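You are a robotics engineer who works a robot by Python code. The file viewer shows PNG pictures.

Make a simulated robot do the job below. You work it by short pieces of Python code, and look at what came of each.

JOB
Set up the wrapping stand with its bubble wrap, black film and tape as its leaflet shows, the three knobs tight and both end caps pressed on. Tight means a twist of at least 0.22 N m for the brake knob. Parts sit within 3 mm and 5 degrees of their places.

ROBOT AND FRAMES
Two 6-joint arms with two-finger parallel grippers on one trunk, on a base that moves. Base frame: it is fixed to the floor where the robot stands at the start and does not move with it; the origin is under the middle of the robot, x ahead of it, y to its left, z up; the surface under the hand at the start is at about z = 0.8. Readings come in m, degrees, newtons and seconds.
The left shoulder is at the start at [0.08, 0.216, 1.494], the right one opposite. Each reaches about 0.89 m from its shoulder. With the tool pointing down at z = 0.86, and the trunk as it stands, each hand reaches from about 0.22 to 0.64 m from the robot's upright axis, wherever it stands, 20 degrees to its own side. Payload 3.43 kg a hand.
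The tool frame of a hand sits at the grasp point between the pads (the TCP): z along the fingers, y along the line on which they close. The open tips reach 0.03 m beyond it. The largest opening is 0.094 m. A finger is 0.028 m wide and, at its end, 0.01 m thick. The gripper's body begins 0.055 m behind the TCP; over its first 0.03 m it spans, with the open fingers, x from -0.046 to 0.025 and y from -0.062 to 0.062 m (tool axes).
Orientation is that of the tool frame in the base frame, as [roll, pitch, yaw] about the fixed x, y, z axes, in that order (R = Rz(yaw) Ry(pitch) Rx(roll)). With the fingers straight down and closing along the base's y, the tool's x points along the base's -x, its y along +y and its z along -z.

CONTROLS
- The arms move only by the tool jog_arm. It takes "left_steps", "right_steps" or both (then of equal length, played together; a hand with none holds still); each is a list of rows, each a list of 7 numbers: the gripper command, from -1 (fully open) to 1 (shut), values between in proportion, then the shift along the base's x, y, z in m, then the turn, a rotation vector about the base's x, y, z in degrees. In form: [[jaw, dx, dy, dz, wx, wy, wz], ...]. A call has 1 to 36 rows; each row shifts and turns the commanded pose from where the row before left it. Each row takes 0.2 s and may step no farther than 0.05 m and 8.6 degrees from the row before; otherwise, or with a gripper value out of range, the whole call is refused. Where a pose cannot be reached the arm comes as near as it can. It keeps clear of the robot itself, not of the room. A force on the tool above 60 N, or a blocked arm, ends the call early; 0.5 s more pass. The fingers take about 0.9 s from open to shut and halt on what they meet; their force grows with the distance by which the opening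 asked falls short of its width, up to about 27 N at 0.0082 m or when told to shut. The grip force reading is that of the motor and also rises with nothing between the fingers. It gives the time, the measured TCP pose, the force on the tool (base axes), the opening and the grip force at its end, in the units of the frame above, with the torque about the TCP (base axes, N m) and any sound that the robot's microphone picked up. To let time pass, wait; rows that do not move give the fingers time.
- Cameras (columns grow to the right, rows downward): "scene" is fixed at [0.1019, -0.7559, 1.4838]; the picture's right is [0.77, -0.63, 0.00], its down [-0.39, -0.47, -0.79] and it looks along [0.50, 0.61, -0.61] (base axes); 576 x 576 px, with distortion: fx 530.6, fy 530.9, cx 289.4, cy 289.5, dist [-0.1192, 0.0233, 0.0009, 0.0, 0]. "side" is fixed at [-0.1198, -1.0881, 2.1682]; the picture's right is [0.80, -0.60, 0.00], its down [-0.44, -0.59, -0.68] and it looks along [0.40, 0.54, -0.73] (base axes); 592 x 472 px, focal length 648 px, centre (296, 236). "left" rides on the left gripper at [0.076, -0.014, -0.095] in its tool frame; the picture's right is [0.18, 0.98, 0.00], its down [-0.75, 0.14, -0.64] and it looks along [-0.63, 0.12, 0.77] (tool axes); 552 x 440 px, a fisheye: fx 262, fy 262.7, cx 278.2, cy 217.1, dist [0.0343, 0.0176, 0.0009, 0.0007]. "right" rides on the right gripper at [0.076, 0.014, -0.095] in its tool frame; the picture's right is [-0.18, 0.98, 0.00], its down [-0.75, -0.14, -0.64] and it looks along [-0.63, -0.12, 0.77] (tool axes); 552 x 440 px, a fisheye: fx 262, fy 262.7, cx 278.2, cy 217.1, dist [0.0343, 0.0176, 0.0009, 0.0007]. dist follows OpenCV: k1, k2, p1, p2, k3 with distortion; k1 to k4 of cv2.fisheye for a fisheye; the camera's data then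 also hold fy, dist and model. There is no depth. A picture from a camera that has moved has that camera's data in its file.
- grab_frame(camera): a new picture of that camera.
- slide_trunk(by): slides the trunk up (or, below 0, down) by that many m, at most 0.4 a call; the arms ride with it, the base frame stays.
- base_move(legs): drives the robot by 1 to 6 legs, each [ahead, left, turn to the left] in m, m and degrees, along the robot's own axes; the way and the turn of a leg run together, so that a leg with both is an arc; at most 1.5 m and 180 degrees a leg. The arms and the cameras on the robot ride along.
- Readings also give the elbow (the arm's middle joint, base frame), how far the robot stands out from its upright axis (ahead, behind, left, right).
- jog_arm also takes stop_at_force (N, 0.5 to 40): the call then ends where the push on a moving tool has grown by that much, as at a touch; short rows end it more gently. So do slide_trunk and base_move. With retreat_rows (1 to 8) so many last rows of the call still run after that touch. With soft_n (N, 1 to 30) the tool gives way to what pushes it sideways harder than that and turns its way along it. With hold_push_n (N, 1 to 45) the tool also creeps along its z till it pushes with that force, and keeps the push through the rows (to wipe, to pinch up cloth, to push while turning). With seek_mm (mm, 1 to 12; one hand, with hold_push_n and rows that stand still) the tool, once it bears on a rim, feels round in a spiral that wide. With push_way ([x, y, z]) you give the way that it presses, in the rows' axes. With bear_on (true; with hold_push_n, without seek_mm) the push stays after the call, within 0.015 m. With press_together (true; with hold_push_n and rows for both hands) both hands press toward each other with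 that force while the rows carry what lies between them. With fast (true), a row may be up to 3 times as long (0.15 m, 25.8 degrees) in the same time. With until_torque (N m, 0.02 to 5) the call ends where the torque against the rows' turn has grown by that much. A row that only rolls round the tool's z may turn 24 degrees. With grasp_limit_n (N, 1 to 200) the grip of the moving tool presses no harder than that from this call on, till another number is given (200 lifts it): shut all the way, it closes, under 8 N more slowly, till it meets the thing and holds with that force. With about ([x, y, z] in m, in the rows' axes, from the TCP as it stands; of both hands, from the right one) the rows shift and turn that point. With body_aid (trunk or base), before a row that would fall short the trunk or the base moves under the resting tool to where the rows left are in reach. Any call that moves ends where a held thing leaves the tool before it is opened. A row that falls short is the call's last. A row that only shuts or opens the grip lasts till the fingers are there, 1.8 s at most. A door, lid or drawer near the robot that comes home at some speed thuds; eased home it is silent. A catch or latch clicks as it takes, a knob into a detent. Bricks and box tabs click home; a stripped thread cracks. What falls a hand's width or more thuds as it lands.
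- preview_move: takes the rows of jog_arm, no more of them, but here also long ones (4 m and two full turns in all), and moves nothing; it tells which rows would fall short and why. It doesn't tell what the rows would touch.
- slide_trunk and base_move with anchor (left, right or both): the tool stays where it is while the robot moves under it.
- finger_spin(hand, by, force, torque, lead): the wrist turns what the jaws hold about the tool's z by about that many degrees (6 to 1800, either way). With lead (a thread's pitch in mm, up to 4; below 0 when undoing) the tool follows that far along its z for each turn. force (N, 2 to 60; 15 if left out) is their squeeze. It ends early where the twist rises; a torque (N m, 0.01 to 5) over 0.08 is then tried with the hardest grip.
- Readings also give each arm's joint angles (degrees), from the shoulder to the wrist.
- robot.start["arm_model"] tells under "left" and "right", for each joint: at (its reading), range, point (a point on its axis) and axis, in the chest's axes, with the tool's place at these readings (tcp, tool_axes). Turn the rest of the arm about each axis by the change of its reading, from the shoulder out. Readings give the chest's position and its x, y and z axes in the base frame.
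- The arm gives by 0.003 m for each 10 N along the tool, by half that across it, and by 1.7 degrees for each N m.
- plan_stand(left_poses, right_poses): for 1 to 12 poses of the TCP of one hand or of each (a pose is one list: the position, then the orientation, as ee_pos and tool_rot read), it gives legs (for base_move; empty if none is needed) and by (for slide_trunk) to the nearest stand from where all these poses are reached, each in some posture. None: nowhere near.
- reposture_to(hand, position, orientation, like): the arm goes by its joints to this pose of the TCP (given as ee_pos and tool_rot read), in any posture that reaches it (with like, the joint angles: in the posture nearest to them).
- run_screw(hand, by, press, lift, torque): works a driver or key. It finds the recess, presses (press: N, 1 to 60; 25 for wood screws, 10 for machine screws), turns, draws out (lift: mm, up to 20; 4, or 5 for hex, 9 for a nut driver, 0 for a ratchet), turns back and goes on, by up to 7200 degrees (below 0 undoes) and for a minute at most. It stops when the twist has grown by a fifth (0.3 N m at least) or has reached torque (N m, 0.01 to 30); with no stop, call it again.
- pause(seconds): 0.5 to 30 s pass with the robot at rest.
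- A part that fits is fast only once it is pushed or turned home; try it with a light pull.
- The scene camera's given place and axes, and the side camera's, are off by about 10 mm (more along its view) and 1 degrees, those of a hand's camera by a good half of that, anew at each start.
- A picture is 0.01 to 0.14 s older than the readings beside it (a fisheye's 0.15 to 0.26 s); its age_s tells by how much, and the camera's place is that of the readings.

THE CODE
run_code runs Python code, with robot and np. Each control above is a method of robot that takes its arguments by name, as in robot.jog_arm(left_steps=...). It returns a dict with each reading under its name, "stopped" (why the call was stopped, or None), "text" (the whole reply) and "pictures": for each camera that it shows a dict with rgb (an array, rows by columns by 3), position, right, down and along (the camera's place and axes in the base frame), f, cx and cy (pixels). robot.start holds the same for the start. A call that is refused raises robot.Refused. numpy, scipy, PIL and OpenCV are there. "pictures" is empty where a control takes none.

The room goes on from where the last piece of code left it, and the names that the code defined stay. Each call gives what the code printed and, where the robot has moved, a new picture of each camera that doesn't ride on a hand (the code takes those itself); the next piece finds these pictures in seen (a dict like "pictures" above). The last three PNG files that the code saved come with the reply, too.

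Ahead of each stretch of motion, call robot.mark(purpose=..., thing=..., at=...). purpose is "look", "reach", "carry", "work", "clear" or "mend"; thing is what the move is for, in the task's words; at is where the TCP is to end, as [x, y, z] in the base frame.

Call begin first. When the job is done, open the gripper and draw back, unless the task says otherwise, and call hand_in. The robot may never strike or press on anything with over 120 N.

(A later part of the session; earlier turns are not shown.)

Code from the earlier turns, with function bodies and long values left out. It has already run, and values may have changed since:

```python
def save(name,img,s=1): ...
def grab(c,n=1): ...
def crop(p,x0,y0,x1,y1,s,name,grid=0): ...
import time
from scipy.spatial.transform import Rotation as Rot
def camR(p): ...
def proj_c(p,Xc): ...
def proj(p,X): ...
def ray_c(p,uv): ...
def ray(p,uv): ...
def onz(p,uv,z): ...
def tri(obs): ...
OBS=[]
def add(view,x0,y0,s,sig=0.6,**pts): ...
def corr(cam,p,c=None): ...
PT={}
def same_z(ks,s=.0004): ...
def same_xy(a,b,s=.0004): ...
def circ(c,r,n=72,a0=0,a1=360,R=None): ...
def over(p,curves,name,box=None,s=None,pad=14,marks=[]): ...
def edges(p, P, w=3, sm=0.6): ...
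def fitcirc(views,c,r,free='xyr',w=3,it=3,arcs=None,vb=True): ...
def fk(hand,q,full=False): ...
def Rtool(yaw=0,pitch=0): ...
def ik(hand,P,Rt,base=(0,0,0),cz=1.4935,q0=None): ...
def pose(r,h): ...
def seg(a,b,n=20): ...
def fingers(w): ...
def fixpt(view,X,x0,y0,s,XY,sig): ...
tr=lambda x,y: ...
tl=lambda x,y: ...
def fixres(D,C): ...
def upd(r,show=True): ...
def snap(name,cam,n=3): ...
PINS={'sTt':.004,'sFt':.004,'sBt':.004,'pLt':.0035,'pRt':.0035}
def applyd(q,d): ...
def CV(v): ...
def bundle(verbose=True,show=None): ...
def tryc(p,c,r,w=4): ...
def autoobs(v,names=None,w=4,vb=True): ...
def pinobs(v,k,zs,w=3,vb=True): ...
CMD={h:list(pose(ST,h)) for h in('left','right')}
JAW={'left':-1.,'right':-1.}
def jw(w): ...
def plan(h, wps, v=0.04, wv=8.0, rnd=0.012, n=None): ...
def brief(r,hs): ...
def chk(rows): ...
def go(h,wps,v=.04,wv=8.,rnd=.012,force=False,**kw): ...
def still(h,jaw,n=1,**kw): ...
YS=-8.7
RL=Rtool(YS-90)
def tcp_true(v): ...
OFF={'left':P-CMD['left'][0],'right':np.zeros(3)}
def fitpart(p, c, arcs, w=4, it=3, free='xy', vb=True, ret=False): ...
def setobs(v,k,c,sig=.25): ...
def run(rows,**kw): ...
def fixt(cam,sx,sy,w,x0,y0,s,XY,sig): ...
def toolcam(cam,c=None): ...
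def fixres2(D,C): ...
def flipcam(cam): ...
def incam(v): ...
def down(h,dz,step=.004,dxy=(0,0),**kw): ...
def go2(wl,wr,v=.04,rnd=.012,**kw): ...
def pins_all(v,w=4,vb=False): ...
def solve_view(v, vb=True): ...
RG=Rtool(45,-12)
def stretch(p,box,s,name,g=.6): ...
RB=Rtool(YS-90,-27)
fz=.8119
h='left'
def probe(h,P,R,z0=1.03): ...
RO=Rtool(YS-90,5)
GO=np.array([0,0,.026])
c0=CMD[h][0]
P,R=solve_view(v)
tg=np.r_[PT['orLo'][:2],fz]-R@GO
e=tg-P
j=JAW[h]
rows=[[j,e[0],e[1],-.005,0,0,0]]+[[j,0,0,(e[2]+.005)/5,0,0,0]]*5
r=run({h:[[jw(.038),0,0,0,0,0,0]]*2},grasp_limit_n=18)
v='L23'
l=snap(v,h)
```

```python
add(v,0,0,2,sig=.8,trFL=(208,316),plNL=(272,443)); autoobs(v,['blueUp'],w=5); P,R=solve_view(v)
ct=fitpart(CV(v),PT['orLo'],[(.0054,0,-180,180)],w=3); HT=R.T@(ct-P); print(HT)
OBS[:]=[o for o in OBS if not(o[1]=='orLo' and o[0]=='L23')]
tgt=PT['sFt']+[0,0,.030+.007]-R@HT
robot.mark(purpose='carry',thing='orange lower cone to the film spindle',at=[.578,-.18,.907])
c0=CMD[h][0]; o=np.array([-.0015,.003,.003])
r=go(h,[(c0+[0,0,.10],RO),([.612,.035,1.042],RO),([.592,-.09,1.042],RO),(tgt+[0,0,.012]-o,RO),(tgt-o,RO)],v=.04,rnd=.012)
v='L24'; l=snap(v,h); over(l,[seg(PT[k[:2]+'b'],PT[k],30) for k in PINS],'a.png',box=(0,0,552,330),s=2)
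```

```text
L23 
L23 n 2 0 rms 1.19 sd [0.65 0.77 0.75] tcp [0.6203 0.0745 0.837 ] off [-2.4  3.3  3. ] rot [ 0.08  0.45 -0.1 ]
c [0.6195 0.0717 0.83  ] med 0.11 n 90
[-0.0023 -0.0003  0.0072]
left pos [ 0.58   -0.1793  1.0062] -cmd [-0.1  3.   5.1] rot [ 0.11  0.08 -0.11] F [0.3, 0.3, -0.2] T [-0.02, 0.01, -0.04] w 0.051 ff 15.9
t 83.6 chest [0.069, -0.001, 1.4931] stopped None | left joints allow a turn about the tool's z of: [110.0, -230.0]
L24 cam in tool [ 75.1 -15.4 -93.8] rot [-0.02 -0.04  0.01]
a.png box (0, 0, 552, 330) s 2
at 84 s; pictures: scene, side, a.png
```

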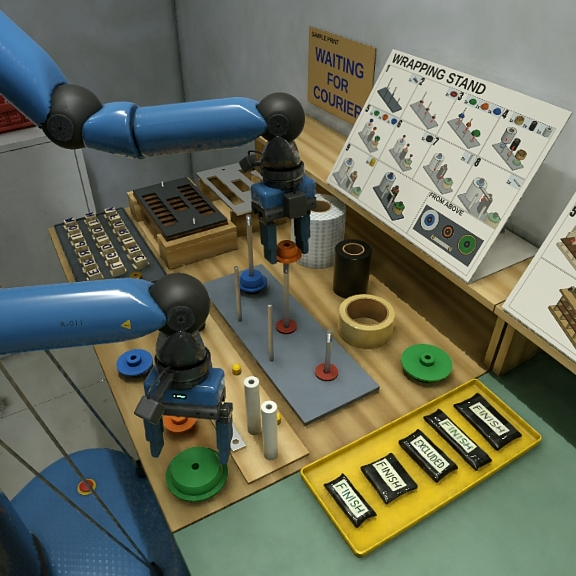

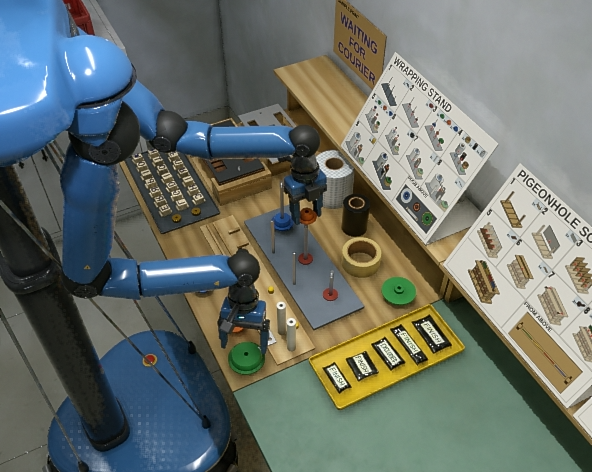

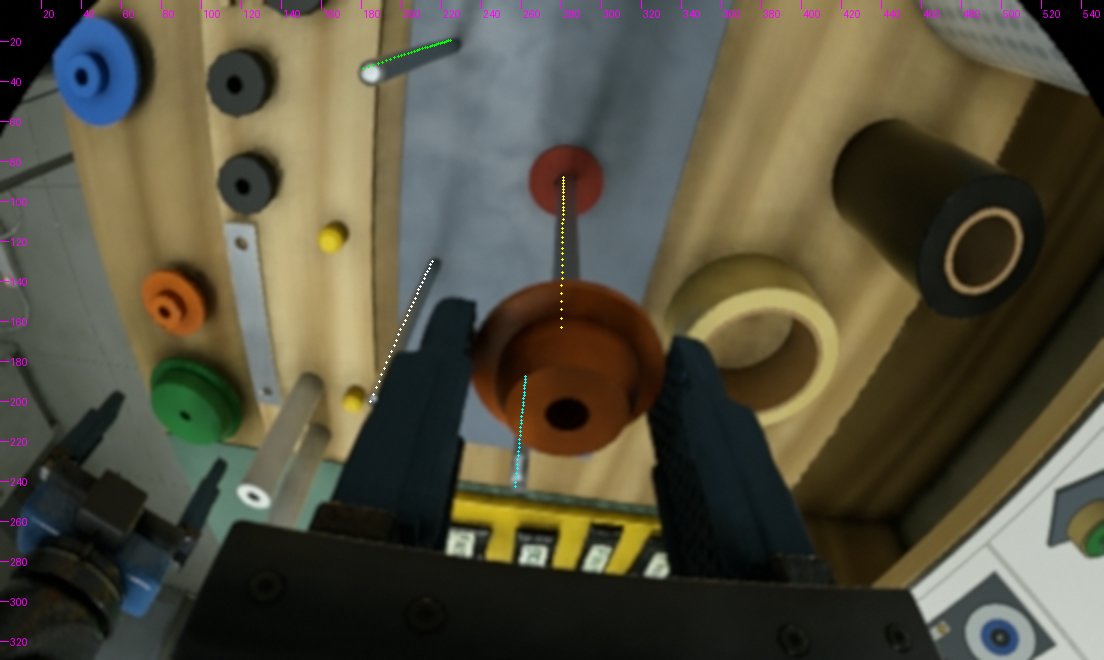

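```python
autoobs(v,['kB','kC','blueUp','orUp','barL','barR','grLo','slvL'],w=5)
add(v,0,0,2,sig=.7,pLt=(371,73)); pinobs(v,'sFt',[.83,.86,.88,.90],5); pinobs(v,'pLt',[.83,.86,.89],5)
P,R=solve_view(v)
ct=fitpart(CV(v),P+R@HT,[(.0054,0,-180,180)],w=2); cf=fitpart(CV(v),ct-[0,0,.0163],[(.0262,0,120,150),(.0262,0,210,240),(.0262,-.003,-70,70)],w=3)
print(ct-PT['sFt'],cf-PT['sFt'])
s=snap('S3','scene',5); d=snap('D3','side',5)
cs=fitpart(s,ct,[(.0054,0,-180,180)],w=1.5); cs2=fitpart(s,ct,[(.0152,0,-180,180)],w=1.5)
print(tri([(CV(v),proj(CV(v),ct)[0]),(s,proj(s,cs)[0])]),PT['sFt'])
over(s,[circ(ct,.0054),circ(ct,.0152),circ(ct-[0,0,.0163],.0262),circ(PT['sFt'],.0047)],'a.png')
over(CV(v),[circ(ct,.0054),circ(ct,.0152),circ(ct-[0,0,.0163],.0262),circ(ct-[0,0,.0193],.0262),circ(ct-[0,0,.0163],.0182)],'b.png')
```

```text
L24 kB[ 3.3 -2. ] kC[ 3.1 -1.5] blueUp[ 4.5 -2.3] orUp[ 3.9 -0.6] barL[ 3.2 -1.2] grLo[-0.5 -4.9] slvL[2.5 0.4]
L24 sFt - 1.7(d9.0) 1.8(d9.1) 1.9(d9.4)
L24 pLt 2.9(d7.7) 2.8(d7.7) 3.1(d7.6)
L24 n 8 6 rms 1.76 sd [0.39 0.44 0.59] tcp [ 0.5792 -0.1789  1.0058] off [-0.9  3.5  4.8] rot [ 0.35  0.22 -0.07]
c [ 0.5784 -0.1817  0.9988] med 0.11 n 90
c [ 0.5785 -0.1817  0.9825] med 0.21 n 48
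[0.0006 0.0005 0.0388] [0.0007 0.0005 0.0225]
c [ 0.5778 -0.1839  0.9988] med 0.18 n 90
c [ 0.5775 -0.1837  0.9988] med 0.21 n 83
(array([ 0.5786, -0.1828,  0.9978]), [array([0.3, 0.3]), array([-0.1,  0.1])]) [ 0.5778 -0.1822  0.9601]
a.png box (256, 224, 315, 278) s 14
b.png box (220, 125, 346, 242) s 9
at 84 s; pictures: a.png, b.png
```

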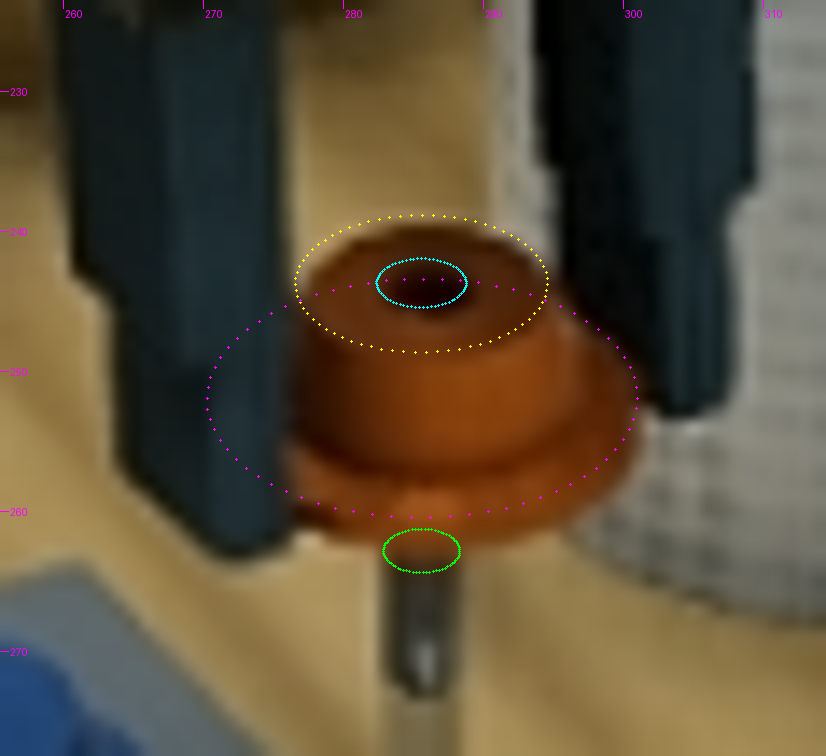

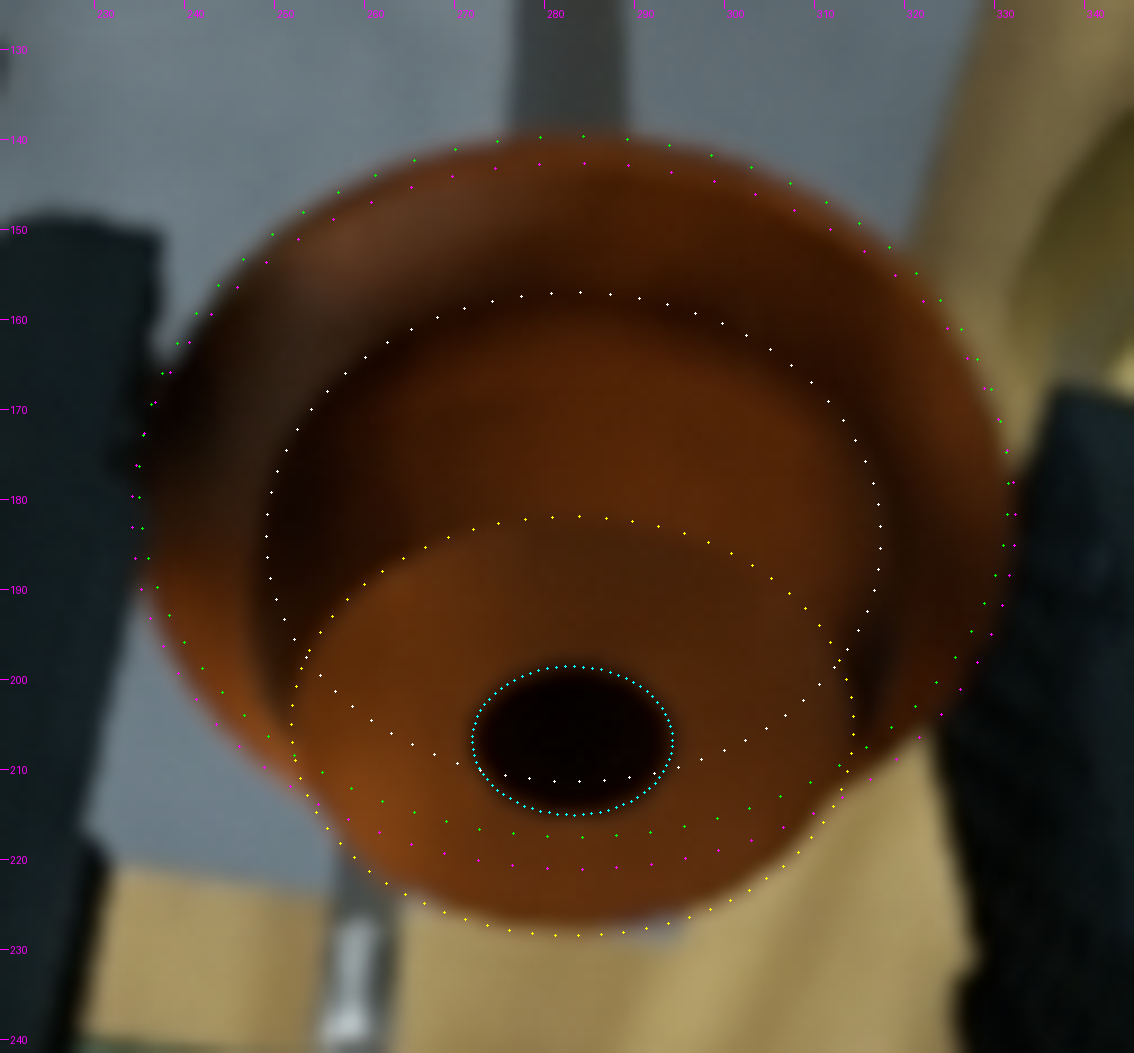

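```python
autoobs('R10',['barR','orUp'],w=5); add('R10',200,95,8,sig=.3,grLo=(594,685)); add('R10',0,0,2,sig=.7,trNR=(364,367))
add('L24',0,0,2,sig=.5,film=(984,251)); add('L7',0,0,2,sig=.5,film=(832,457))
t0=time.time(); bundle(show=list(PINS)+['grLo','film','bub','tape','grUp','slvL','slvR','barL','barR']); print(time.time()-t0)
P,R=solve_view(v); s=CV('S3')
ct=fitpart(CV(v),P+R@HT,[(.0054,0,-180,180)],w=2); cs=fitpart(s,ct,[(.0054,0,-180,180)],w=1.5)
X,res=tri([(CV(v),proj(CV(v),ct)[0]),(s,proj(s,cs)[0])]); print(ct-PT['sFt'],X-PT['sFt'],res)
```

```text
R10 barR[ 1.8 -0.9] orUp[ 1.8 -0.9]
scene [12.6  3.8 -8. ] [-0.1  -0.12 -0.06] sd [1.3 1.4 1.4] [0.08 0.08 0.07]
side [ 3.8  1.4 -1.8] [-0.55 -0.31 -0.31] sd [3.3 3.5 2.7] [0.12 0.11 0.09]
left [-1.7  0.   2.6] [-0.01  0.1   0.02] sd [0.3 0.3 0.4] [0.07 0.06 0.06]
right [-0.  -8.7  0.9] [ 0.42 -0.13 -0.04] sd [0.3 0.3 0.5] [0.06 0.07 0.06]
L16 [ 0.2 -0.   0.4] [ 0.   -0.03 -0.01]
L17 [-0.2  0.5 -0.7] [0.02 0.04 0.02]
L18 [-0.   0.1 -0.2] [ 0.   -0.02  0.08]
L19 [ 0.7 -0.6 -0.3] [-0.04 -0.08 -0.05]
L21 [0.3 0.  0.3] [ 0.02 -0.01  0.02]
L22 [-0.9 -0.2 -0.3] [-0.01  0.02  0.01]
L23 [-0.3 -0.9  0.6] [-0.03  0.03  0.02]
L24 [-0.7  1.2  1.7] [ 0.14  0.11 -0.01]
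pRt [ 0.5024 -0.2336  0.9376] sd [0.3 0.4 0.5] S0:0.2 R1:1.3 R4:0.9 R5:0.6
sTt [ 0.5574 -0.3187  0.9089] sd [0.4 0.4 0.8] S0:0.3 D0:0.4 R0:0.5 R1:0.2
film [ 0.7696 -0.1596  0.8995] sd [0.9 0.7 1. ] S0:0.2 D0:0.1 L24:0.4 L7:0.5
bub [ 0.804  -0.0153  0.9224] sd [2.6 1.8 1.7] S0:0.3 D0:0.1 R1:0.4 R4:0.1
sBt [ 0.5989 -0.0428  0.9863] sd [0.3 0.3 0.5] D0:0.6 L7:0.3 R0:0.1 L8:0.1 R4:0.3
sFt [ 0.578  -0.182   0.9604] sd [0.3 0.3 0.8] D0:1.2 L0:0.2
pLt [ 0.5209 -0.1102  0.9376] sd [0.3 0.3 0.5] R0:0.6 L0:0.5 R1:0.7 L7:0.6 R4:0.9 R5:0.7 L24:0.2
grUp [ 0.7069 -0.4157  0.83  ] sd [0.6 0.5 0.5] L0:0.2 S0:0.1 D0:0.1 R0:0.1 R4:0.1 R5:0.2 R8:0.1 R9:0.1
slvL [ 0.392  -0.3327  0.9165] sd [0.4 0.4 0.5] S0:0.1 D0:0.0 R0:0.1 R1:0.1 R6:0.0 L24:0.2
slvR [ 0.3837 -0.3852  0.9164] sd [0.5 0.4 0.5] S0:0.0 D0:0.0 R0:0.0 R1:0.0
barL [ 0.3749 -0.2143  0.8118] sd [0.4 0.3 0.4] S0:0.1 D0:0.1 R0:0.1 R2:0.1 R3:0.0 R6:0.1 R7:0.1 R8:0.1 L24:0.0
barR [ 0.3534 -0.3367  0.8118] sd [0.4 0.4 0.5] S0:0.1 D0:0.1 R0:0.1 R2:0.1 R6:0.1 R7:0.1 R10:0.1
tape [ 0.6978 -0.2739  0.8473] sd [0.5 0.5 0.5] S0:0.1 D0:0.1 L0:0.0 R0:0.1 L1:0.0
grLo [ 0.2768 -0.3478  0.8307] sd [0.5 0.5 0.6] S0:0.1 D0:0.1 L24:0.0 R10:0.1
14.10008430480957
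L24 n 9 6 rms 0.35 sd [0.32 0.36 0.35] tcp [ 0.5794 -0.1788  1.0059] off [-0.6  3.6  4.8] rot [ 0.22  0.18 -0.12]
c [ 0.5787 -0.1819  0.9989] med 0.10 n 90
c [ 0.5782 -0.1835  0.9989] med 0.14 n 90
[0.0006 0.0001 0.0384] [ 0.0007 -0.0007  0.0377] [array([0.1, 0.2]), array([-0.,  0.])]
at 84 s; pictures: none, as the robot has not moved
```

```python
j=JAW[h]; zt=PT['sFt'][2]-.055+.003; dz=P[2]-zt-.011; n=int(np.ceil(dz/.005))
rows=[[j,-.0006,.0003,-.002,0,0,0],[j,0,0,-.003,0,0,0],[j,0,0,-.003,0,0,0],[j,0,0,-.003,0,0,0]]+[[j,0,0,-dz/n,0,0,0]]*n
r=run({h:rows},stop_at_force=6)
v='L25'; l=snap(v,h); save('a.png',l['rgb'],2)
```

```text
left pos [ 0.5785 -0.1791  0.9788] -cmd [-1.   2.9  4.8] rot [ 0.23  0.17 -0.02] F [0.1, -0.2, 0.8] T [0.0, 0.0, -0.01] w 0.051 ff 15.7
t 86.0 chest [0.0703, -0.0007, 1.4942] stopped stopped in row 10 (left hand): the force on the tool changed by as much as was asked; the commanded pose now lies on the row's line, as far along as the tool got | left joints allow a turn about the tool's z of: [110.0, -230.0] / stopped in row 10 (left hand): the force on the tool changed by as much as was asked; the commanded pose now lies on the row's line, as far along as the tool got
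L25 cam in tool [ 76.4 -15.7 -95.9] rot [ 0.   -0.09  0.1 ]
at 86 s; pictures: scene, side, a.png
```

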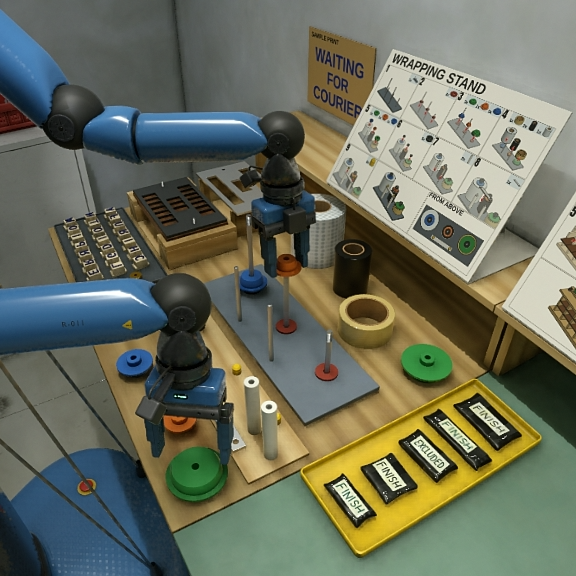

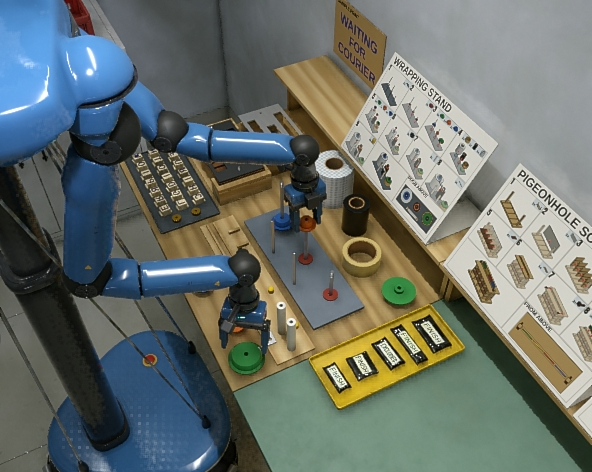

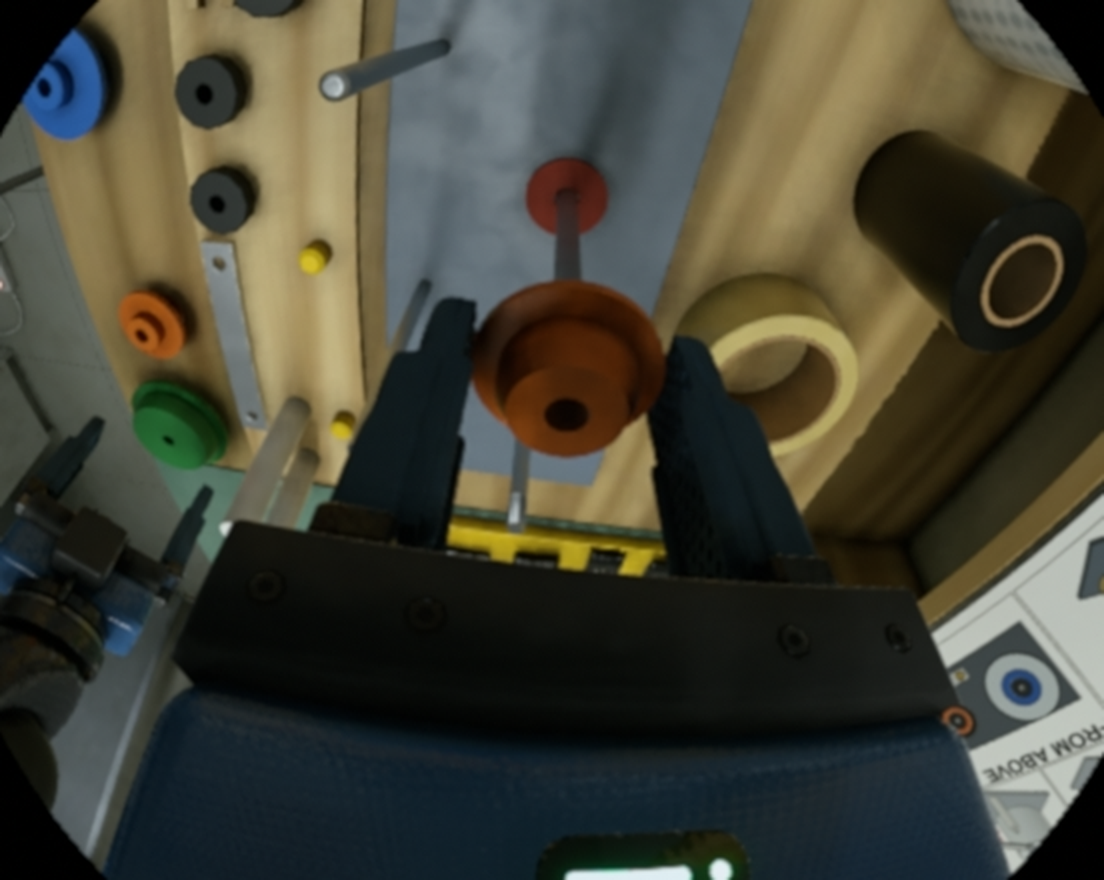

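```python
autoobs(v,['kB','kC','blueUp','orUp','barL','barR','grLo'],w=5)
add(v,0,0,2,sig=.7,pLt=(334,86)); pinobs(v,'sFt',[.83,.85,.87,.885],5); pinobs(v,'pLt',[.83,.86,.89],5); pinobs(v,'sTt',[.86,.875],4)
P,R=solve_view(v)
ct=fitpart(CV(v),P+R@HT,[(.0054,0,-180,180)],w=2); cf=fitpart(CV(v),ct-[0,0,.0163],[(.0262,0,120,150),(.0262,0,210,240),(.0262,-.003,-70,70)],w=3)
s=snap('S4','scene',5); cs=fitpart(s,ct,[(.0054,0,-180,180)],w=1.5)
X,res=tri([(CV(v),proj(CV(v),ct)[0]),(s,proj(s,cs)[0])]); print(ct-PT['sFt'],cf-PT['sFt'],X-PT['sFt'],res)
```

```text
L25 kB[-1.7  0.3] kC[-1.7 -0. ] blueUp[-2.4  0.4] orUp[-2.3 -0.6] barL[-1.7 -0.1] grLo[-2.6 -1.3]
L25 sFt -0.5(d10.2) -0.2(d9.7) -0.3(d9.6) -0.4(d9.5)
L25 pLt -0.7(d7.8) -0.8(d7.5) -1.0(d7.7)
L25 sTt -0.2(d9.4) -0.1(d9.3)
L25 n 7 9 rms 0.28 sd [0.28 0.28 0.44] tcp [ 0.5789 -0.1792  0.9775] off [-0.6  2.9  3.5] rot [ 0.13  0.12 -0.14]
c [ 0.578  -0.1825  0.9705] med 0.10 n 90
c [ 0.5781 -0.1822  0.9542] med 0.19 n 46
c [ 0.578  -0.1825  0.9705] med 0.13 n 90
[-0.0001 -0.0005  0.0101] [ 0.0001 -0.0002 -0.0062] [-0.0001 -0.0005  0.0101] [array([-0. ,  0.1]), array([0., 0.])]
at 86 s; pictures: none, as the robot has not moved
```

```python
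dz=P[2]-zt-.004; n=int(np.ceil(dz/.005))
rows=[[j,-.0001,.0001,-.001,0,0,0]]+[[j,0,0,-.001,0,0,0]]*3+[[j,0,0,-dz/n,0,0,0]]*n
r=run({h:rows},stop_at_force=7)
v='L26'; l=snap(v,h); save('a.png',l['rgb'],2)
```

```text
left pos [ 0.578  -0.1792  0.9108] -cmd [-1.4  2.7  5.9] rot [ 0.2  -0.03 -0.2 ] F [2.2, 1.3, -0.3] T [-0.04, -0.03, 0.0] w 0.051 ff 16.1
t 90.0 chest [0.0699, -0.0004, 1.4939] stopped None | left joints allow a turn about the tool's z of: [110.0, -230.0]
L26 cam in tool [ 76.  -15.  -93.3] rot [ 0.04 -0.09 -0.09]
at 90 s; pictures: scene, side, a.png
```

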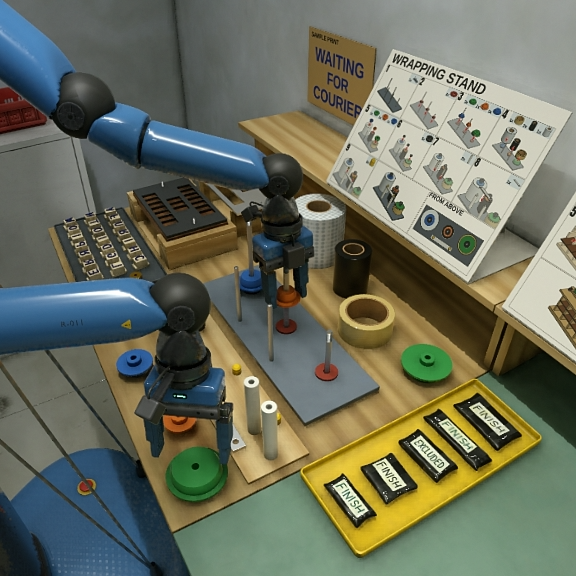

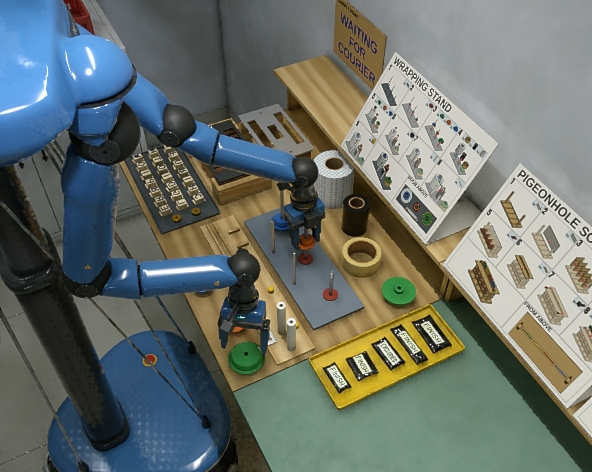

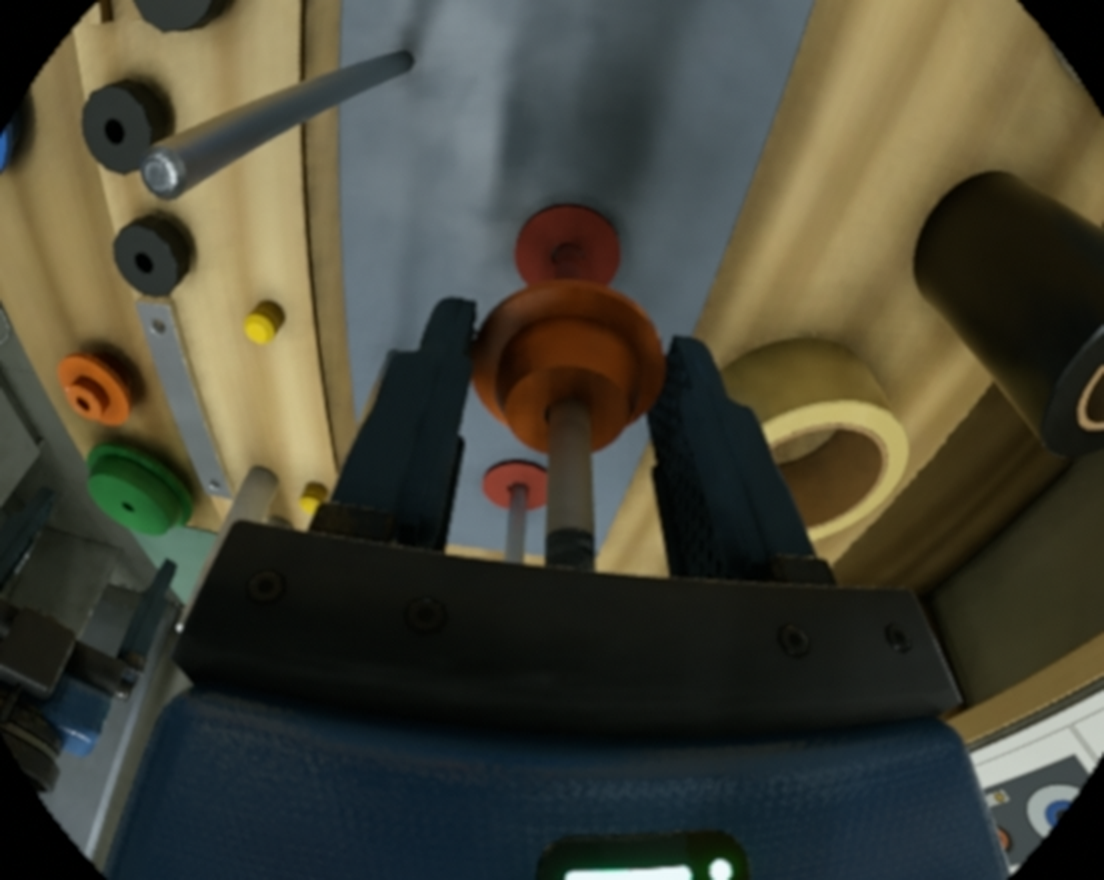

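```python
robot.mark(purpose='clear',thing='orange lower cone',at=[.69,-.02,1.03])
r=run({h:[[jw(.058),0,0,0,0,0,0],[jw(.062),0,0,0,0,0,0]]})
P,R=solve_view('R10'); fitcirc([CV('R10')],PT['grLo']-[0,0,.0163],.0448,'xyzr')
GG=np.array([-.001,0,.0255]); tg=np.r_[PT['grLo'][:2],fz+.0005]-RG@GG
robot.mark(purpose='reach',thing='green lower cone',at=tg.tolist())
c0=CMD['left'][0]
r=go2([(c0+[0,0,.10],RO),([.63,-.13,1.03],RL),([.69,-.02,1.03],RL,jw(.052))],[(tg+[0,0,.03]-OFF['right'],RG,-1),(tg+[0,0,.012]-OFF['right'],RG,-1)])
if r:
    l=snap('L27','left'); r_=snap('R11','right'); save('a.png',l['rgb'],2); save('b.png',r_['rgb'],2)
```

```text
left pos [ 0.5768 -0.1796  0.9088] -cmd [-2.6  2.3  3.9] rot [ 0.2  -0.03 -0.2 ] F [0.1, 0.4, -0.8] T [0.01, -0.01, -0.02] w 0.0619 ff 0.1
t 91.1 chest [0.0703, -0.0008, 1.4935] stopped None | left joints allow a turn about the tool's z of: [110.0, -230.0]
R10 n 4 0 rms 0.35 sd [0.35 0.33 0.42] tcp [ 0.2803 -0.3402  0.8866] off [-2.2  0.9  1.3] rot [ 0.02 -0.04 -0.1 ]
c [ 0.2456 -0.3625  0.919 ] d 36.1 med 0.10 n 72
left pos [ 0.6887 -0.0157  1.0349] -cmd [-1.3  4.3  4.9] rot [ 0.03  0.2  -0.2 ] F [-0.2, 0.0, -0.2] T [0.0, 0.0, -0.01] w 0.0521 ff 0.2
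right pos [ 0.2791 -0.3452  0.8495] -cmd [-2.9  0.5  1.2] rot [0.07 0.07 0.08] F [-0.3, 0.1, -0.3] T [0.01, 0.0, 0.01] w 0.092 ff 0.2
t 93.5 chest [0.0704, -0.0009, 1.4935] stopped None | left joints allow a turn about the tool's z of: [90.0, -240.0] / right joints allow a turn about the tool's z of: [240.0, -100.0]
L27 cam in tool [ 74.8 -16.1 -94.7] rot [ 0.02 -0.12 -0.04]
R11 cam in tool [ 76.   15.1 -93.6] rot [ 0.02 -0.05  0.26]
at 94 s; pictures: scene, side, a.png, b.png
```

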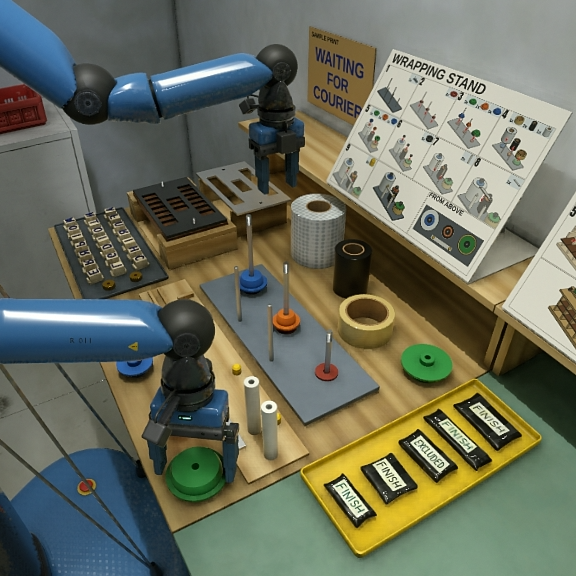

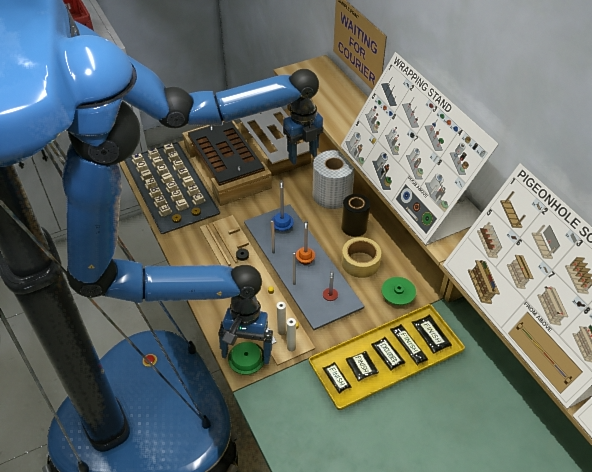

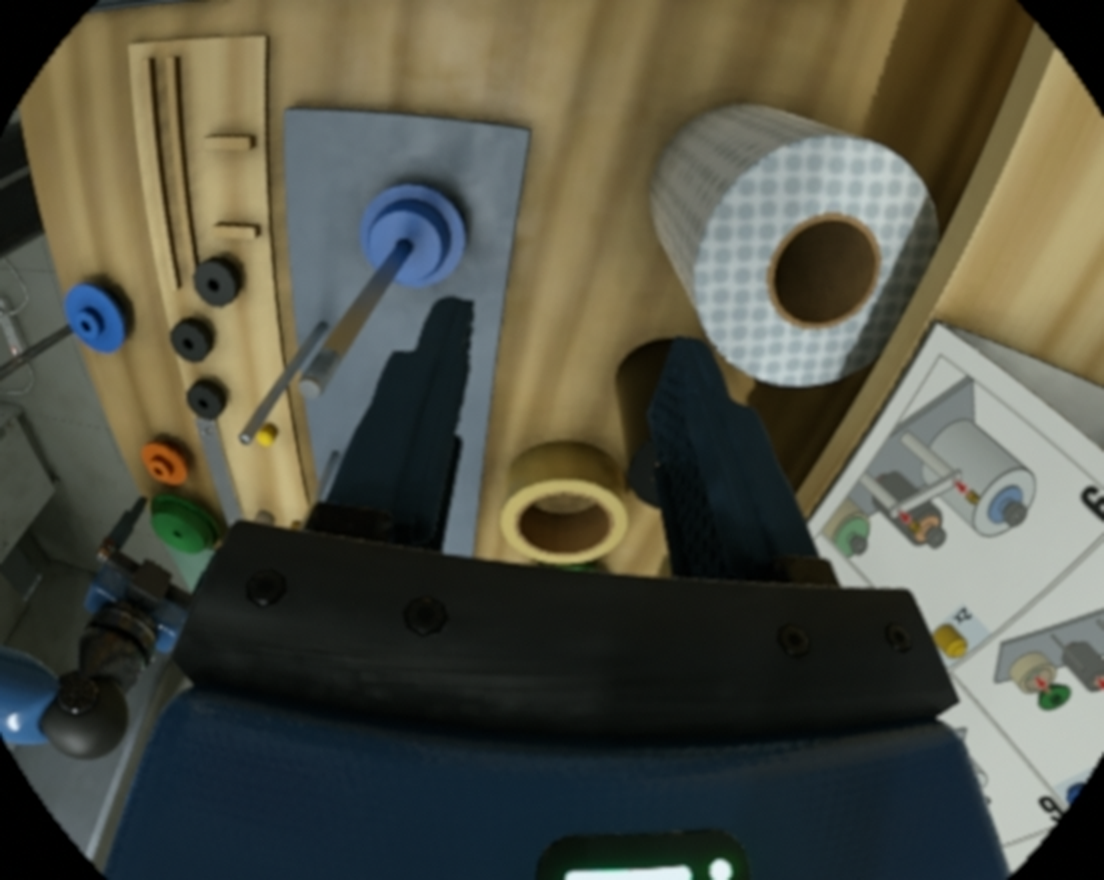

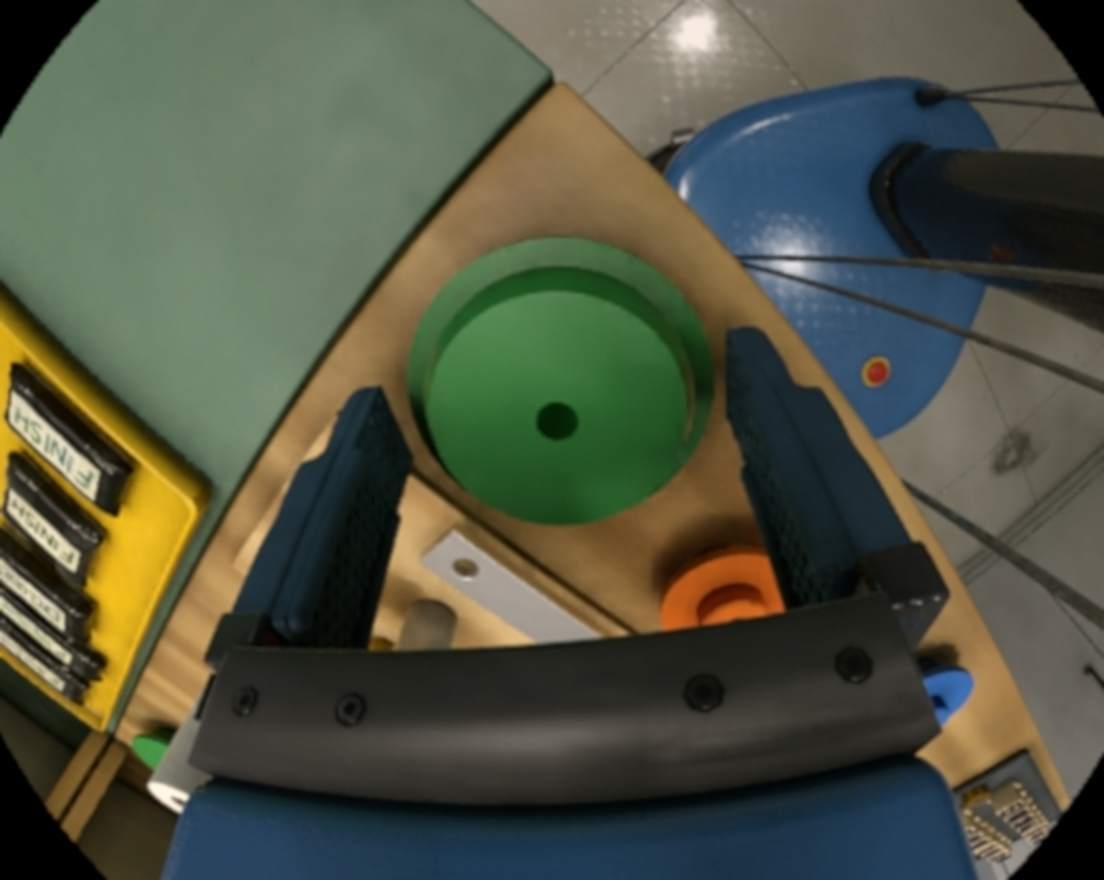

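```python
h='right'; v='R11'
autoobs(v,['grLo','barR'],w=5); P,R=solve_view(v)
cf,rr=fitcirc([CV(v)],PT['grLo']-[0,0,.0163],.0448,'xyr',arcs=[[(225-100,225+100)]])
tg=np.r_[PT['grLo'][:2],fz+.0005]-R@GG; e=tg-P; print(e)
j=-1; rows=[[j,e[0],e[1],-.002,0,0,0]]+[[j,0,0,(e[2]+.002)/6,0,0,0]]*6
r=run({h:rows},stop_at_force=3)
if not r['stopped']:
    r=run({h:[[jw(.075),0,0,0,0,0,0]]*2},grasp_limit_n=22)
v='R12'; l=snap(v,h); save('a.png',l['rgb'],2)
```

```text
R11 grLo[-0.5 -0. ] barR[-0.7 -0.2]
R11 n 2 0 rms 0.20 sd [0.31 0.28 0.54] tcp [ 0.28   -0.3455  0.8496] off [-2.   0.1  1.4] rot [ 0.06 -0.05 -0.16]
c [ 0.2769 -0.3478  0.8144] d 89.7 med 0.11 n 40
[-0.0002  0.0007 -0.0121]
right pos [ 0.2799 -0.3443  0.8373] -cmd [-1.9  0.6  1.1] rot [0.07 0.07 0.08] F [0.6, -1.0, 0.1] T [0.01, 0.02, 0.05] w 0.092 ff 0.0
t 95.3 chest [0.0704, -0.0008, 1.4935] stopped None | right joints allow a turn about the tool's z of: [240.0, -100.0]
right pos [ 0.28   -0.3443  0.837 ] -cmd [-1.8  0.6  0.8] rot [0.07 0.07 0.08] F [-0.5, 0.9, 0.4] T [-0.03, 0.02, -0.04] w 0.0889 ff 21.3
t 96.0 chest [0.0703, -0.0007, 1.4936] stopped None | right joints allow a turn about the tool's z of: [240.0, -100.0]
R12 cam in tool [ 76.4  14.6 -93.3] rot [-0.01 -0.05  0.22]
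at 96 s; pictures: scene, side, a.png
```

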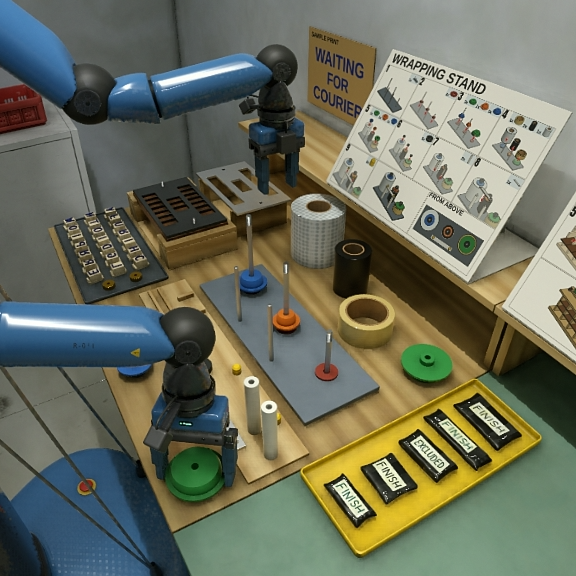

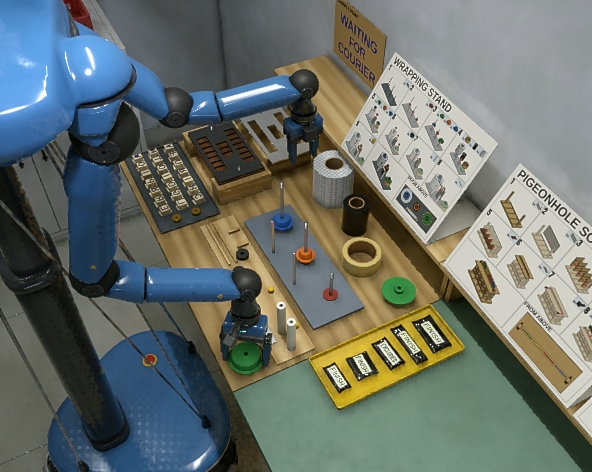

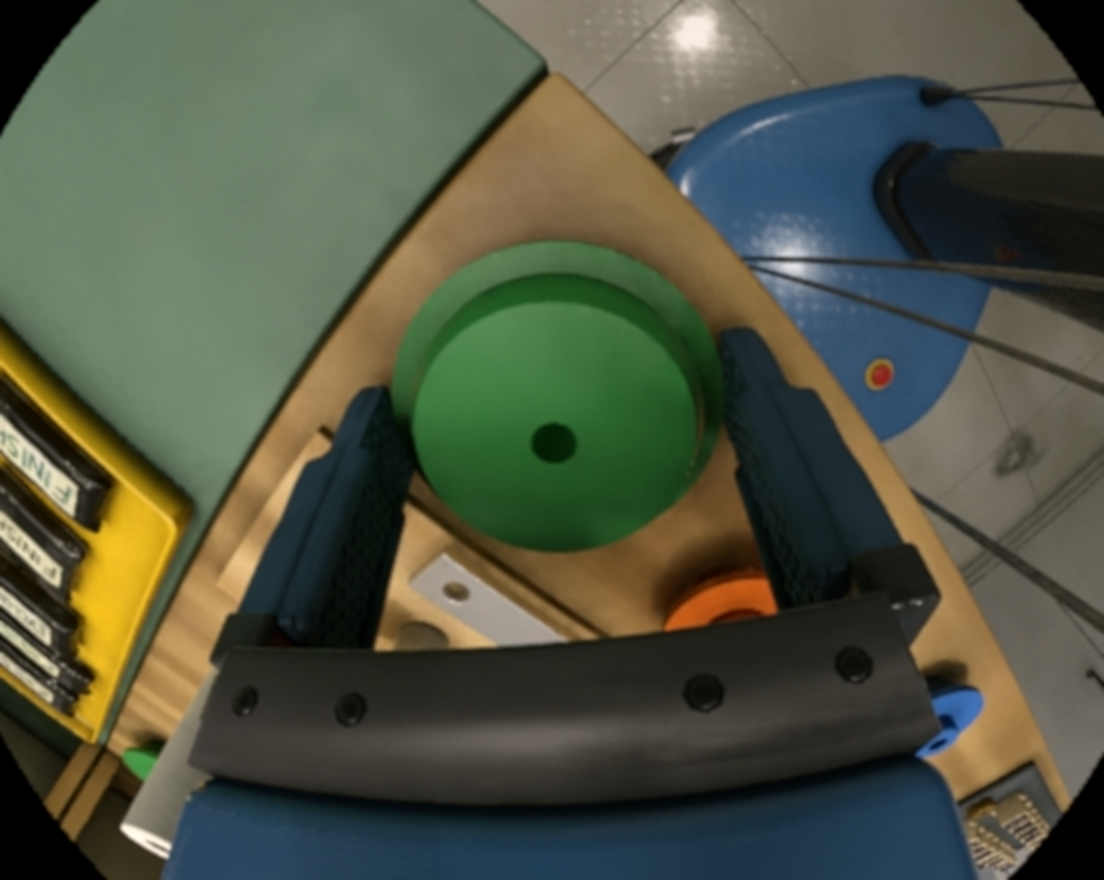

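```python
autoobs(v,['barR'],w=5); ct0=fitpart(CV(v),PT['grLo'],[(.0054,0,-180,180)],w=4); add(v,0,0,2,sig=.7,trNR=(320,431)); P,R=solve_view(v)
ct=fitpart(CV(v),PT['grLo'],[(.0054,0,-180,180)],w=4); HT=R.T@(ct-P); print(HT)
tgt=PT['sTt']+[0,0,.0305+.007]-R@HT
robot.mark(purpose='carry',thing='green lower cone to the tape spindle',at=[.56,-.316,.86])
c0=CMD[h][0]; o=np.array([-.002,0,.0007])
r=go(h,[(c0+[0,0.003,.14],RG),([.46,-.33,.98],RG),(tgt+[-.01,0,.015]-o,RG),(tgt-o,RG)],v=.035,rnd=.012)
v='R13'; l=snap(v,h); over(l,[seg(PT[k[:2]+'b'],PT[k],30) for k in PINS],'a.png',box=(0,0,552,330),s=2)
```

```text
R12 barR[ 0.4 -0.8]
c [ 0.2769 -0.348   0.8307] med 0.10 n 90
R12 n 2 0 rms 1.01 sd [0.55 0.38 0.57] tcp [ 0.2802 -0.3446  0.8366] off [-1.6  0.3  0.4] rot [ 0.08  0.02 -0.09]
c [ 0.2766 -0.3474  0.8307] med 0.10 n 90
[0.0032 0.0006 0.0068]
right pos [ 0.5599 -0.3162  0.9519] -cmd [-3.1 -0.3  0.2] rot [0.07 0.07 0.08] F [0.0, 0.4, -1.4] T [0.0, -0.02, 0.04] w 0.089 ff 21.2
t 99.5 chest [0.0703, -0.0009, 1.4935] stopped None | right joints allow a turn about the tool's z of: [220.0, -110.0]
R13 cam in tool [ 75.3  15.  -93.3] rot [ 0.01 -0.09  0.19]
a.png box (0, 0, 552, 330) s 2
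at 100 s; pictures: scene, side, a.png
```

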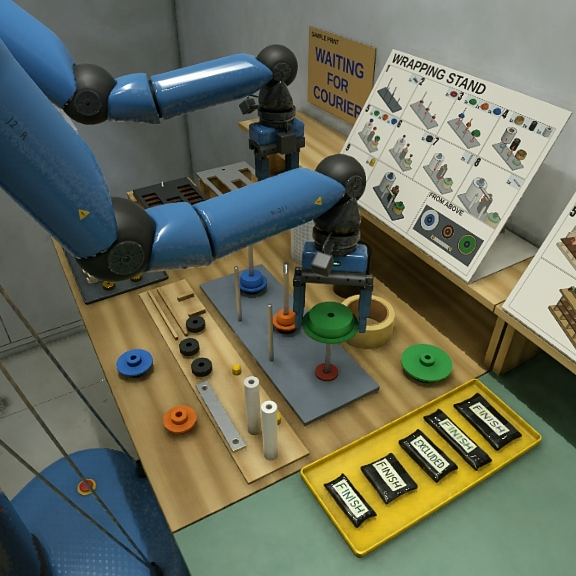

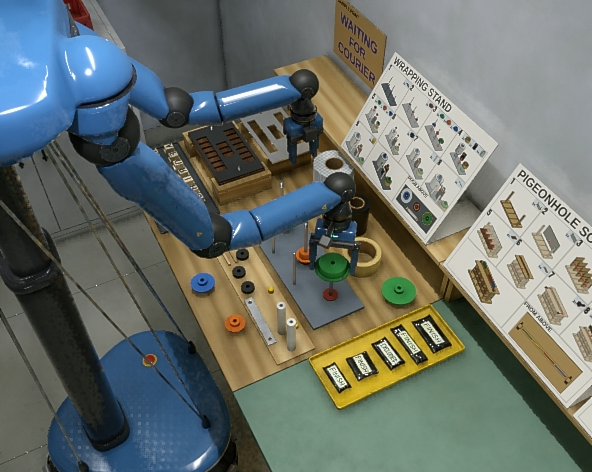

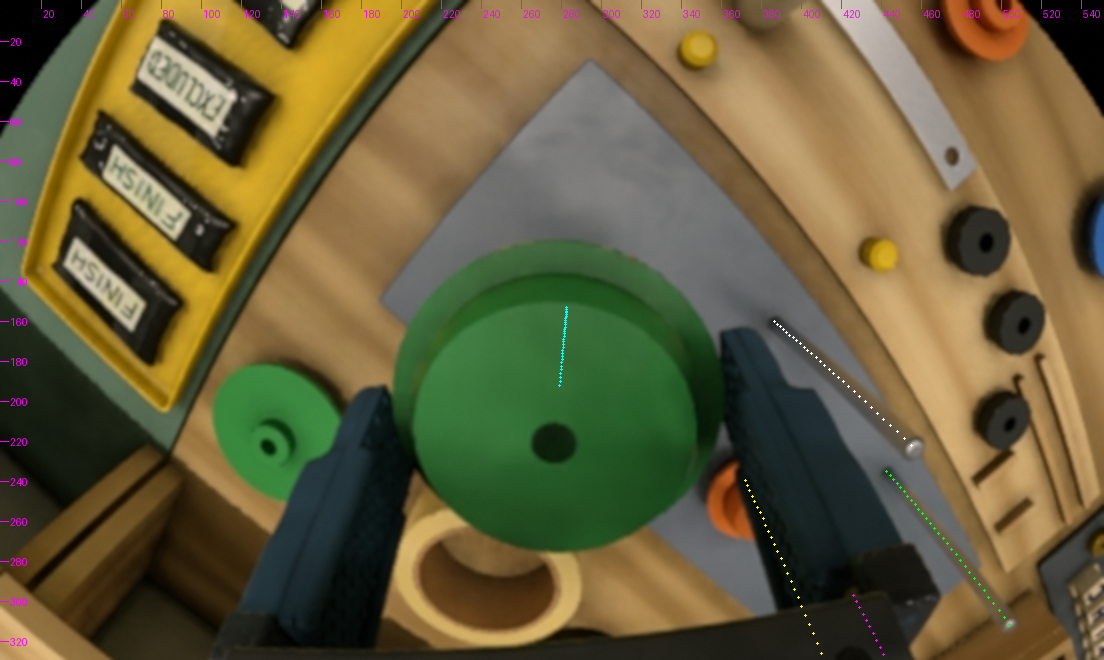

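```python
autoobs(v,['kA','kB','kC','barL','grUp'],w=4); pinobs(v,'pRt',[.825,.85,.88,.91]); pinobs(v,'pLt',[.83,.86,.89]); add(v,0,0,2,sig=.7,plFR=(380,301),plNR=(591,58),pRt=(914,448))
P,R=solve_view(v)
ct=fitpart(CV(v),P+R@HT,[(.0054,0,-180,180)],w=2); cf=fitpart(CV(v),ct-[0,0,.0163],[(.0448,0,-90,90)],w=3)
s=snap('S5','scene',5); cs=fitpart(s,ct,[(.0054,0,-180,180)],w=1.5)
X,res=tri([(CV(v),proj(CV(v),ct)[0]),(s,proj(s,cs)[0])]); print(ct-PT['sTt'],cf-PT['sTt'],X-PT['sTt'],res)
def thread_rows(h,e,gap,total,shoulder=.0185):
    j=JAW[h]; rows=[[j,e[0],e[1],-.002,0,0,0]]
    def part(d,st):
        n=max(1,int(np.ceil(d/st))); return [[j,0,0,-d/n,0,0,0]]*n
    a=gap+shoulder-.002-.002
    return rows+part(a,.004)+part(.005,.00125)+part(total-a-.002-.005,.005)
e=PT['sTt']-(ct+X)/2
gap=ct[2]-.0305-PT['sTt'][2]; total=ct[2]-.0163-.8305-.002
print(e,gap,total,'palm clearance',(P[2]-total)+.055/np.cos(np.radians(12))-.004-PT['sTt'][2])
```

```text
R13 kA[ 0.3 -0.1] kB[0.5 0.3] kC[0.7 0.3] barL[0.7 0.5] grUp[0.8 1.2]
R13 pRt -0.5(d7.5) -0.5(d7.5) -0.6(d7.3) -0.8(d7.2)
R13 pLt -0.2(d7.6) -0.3(d7.5) -0.2(d7.5)
R13 n 8 7 rms 0.44 sd [0.3  0.38 0.24] tcp [ 0.5605 -0.317   0.9514] off [-2.5 -1.1 -0.3] rot [ 0.15  0.02 -0.18]
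c [ 0.5569 -0.3198  0.9454] med 0.10 n 90
c [ 0.5568 -0.3198  0.9291] med 0.26 n 43
c [ 0.5568 -0.3201  0.9454] med 0.11 n 90
[-0.0005 -0.0011  0.0365] [-0.0006 -0.0011  0.0202] [-0.0005 -0.0012  0.0365] [array([-0.2, -0.2]), array([-0. , -0.1])]
[ 0.0005  0.0012 -0.0365] 0.005998624857453283 0.09662626287745812 palm clearance -0.0019217008697922644
at 100 s; pictures: none, as the robot has not moved
```

```python
r=run({h:thread_rows(h,e,gap,total-.001)},stop_at_force=7)
if not r['stopped']:
    robot.mark(purpose='clear',thing='green lower cone',at=[.56,-.316,.96])
    r=run({h:[[-1,0,0,0,0,0,0]]*2})
v='R14'; l=snap(v,h); save('a.png',l['rgb'],2)
```

```text
right pos [ 0.5614 -0.3137  0.9269] -cmd [-2.1  1.  -0.3] rot [-0.21  0.35 -0.02] F [-1.6, -2.6, 0.7] T [-0.13, 0.05, 0.01] w 0.089 ff 20.6
t 102.6 chest [0.0701, -0.0012, 1.4935] stopped stopped in row 13 (right hand): the force on the tool changed by as much as was asked; the commanded pose now lies on the row's line, as far along as the tool got | right joints allow a turn about the tool's z of: [220.0, -120.0] / stopped in row 13 (right hand): the force on the tool changed by as much as was asked; the commanded pose now lies on the row's line, as far along as the tool got
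R14 cam in tool [ 76.9  14.5 -93.2] rot [-0.07 -0.    0.13]
at 103 s; pictures: scene, side, a.png
```

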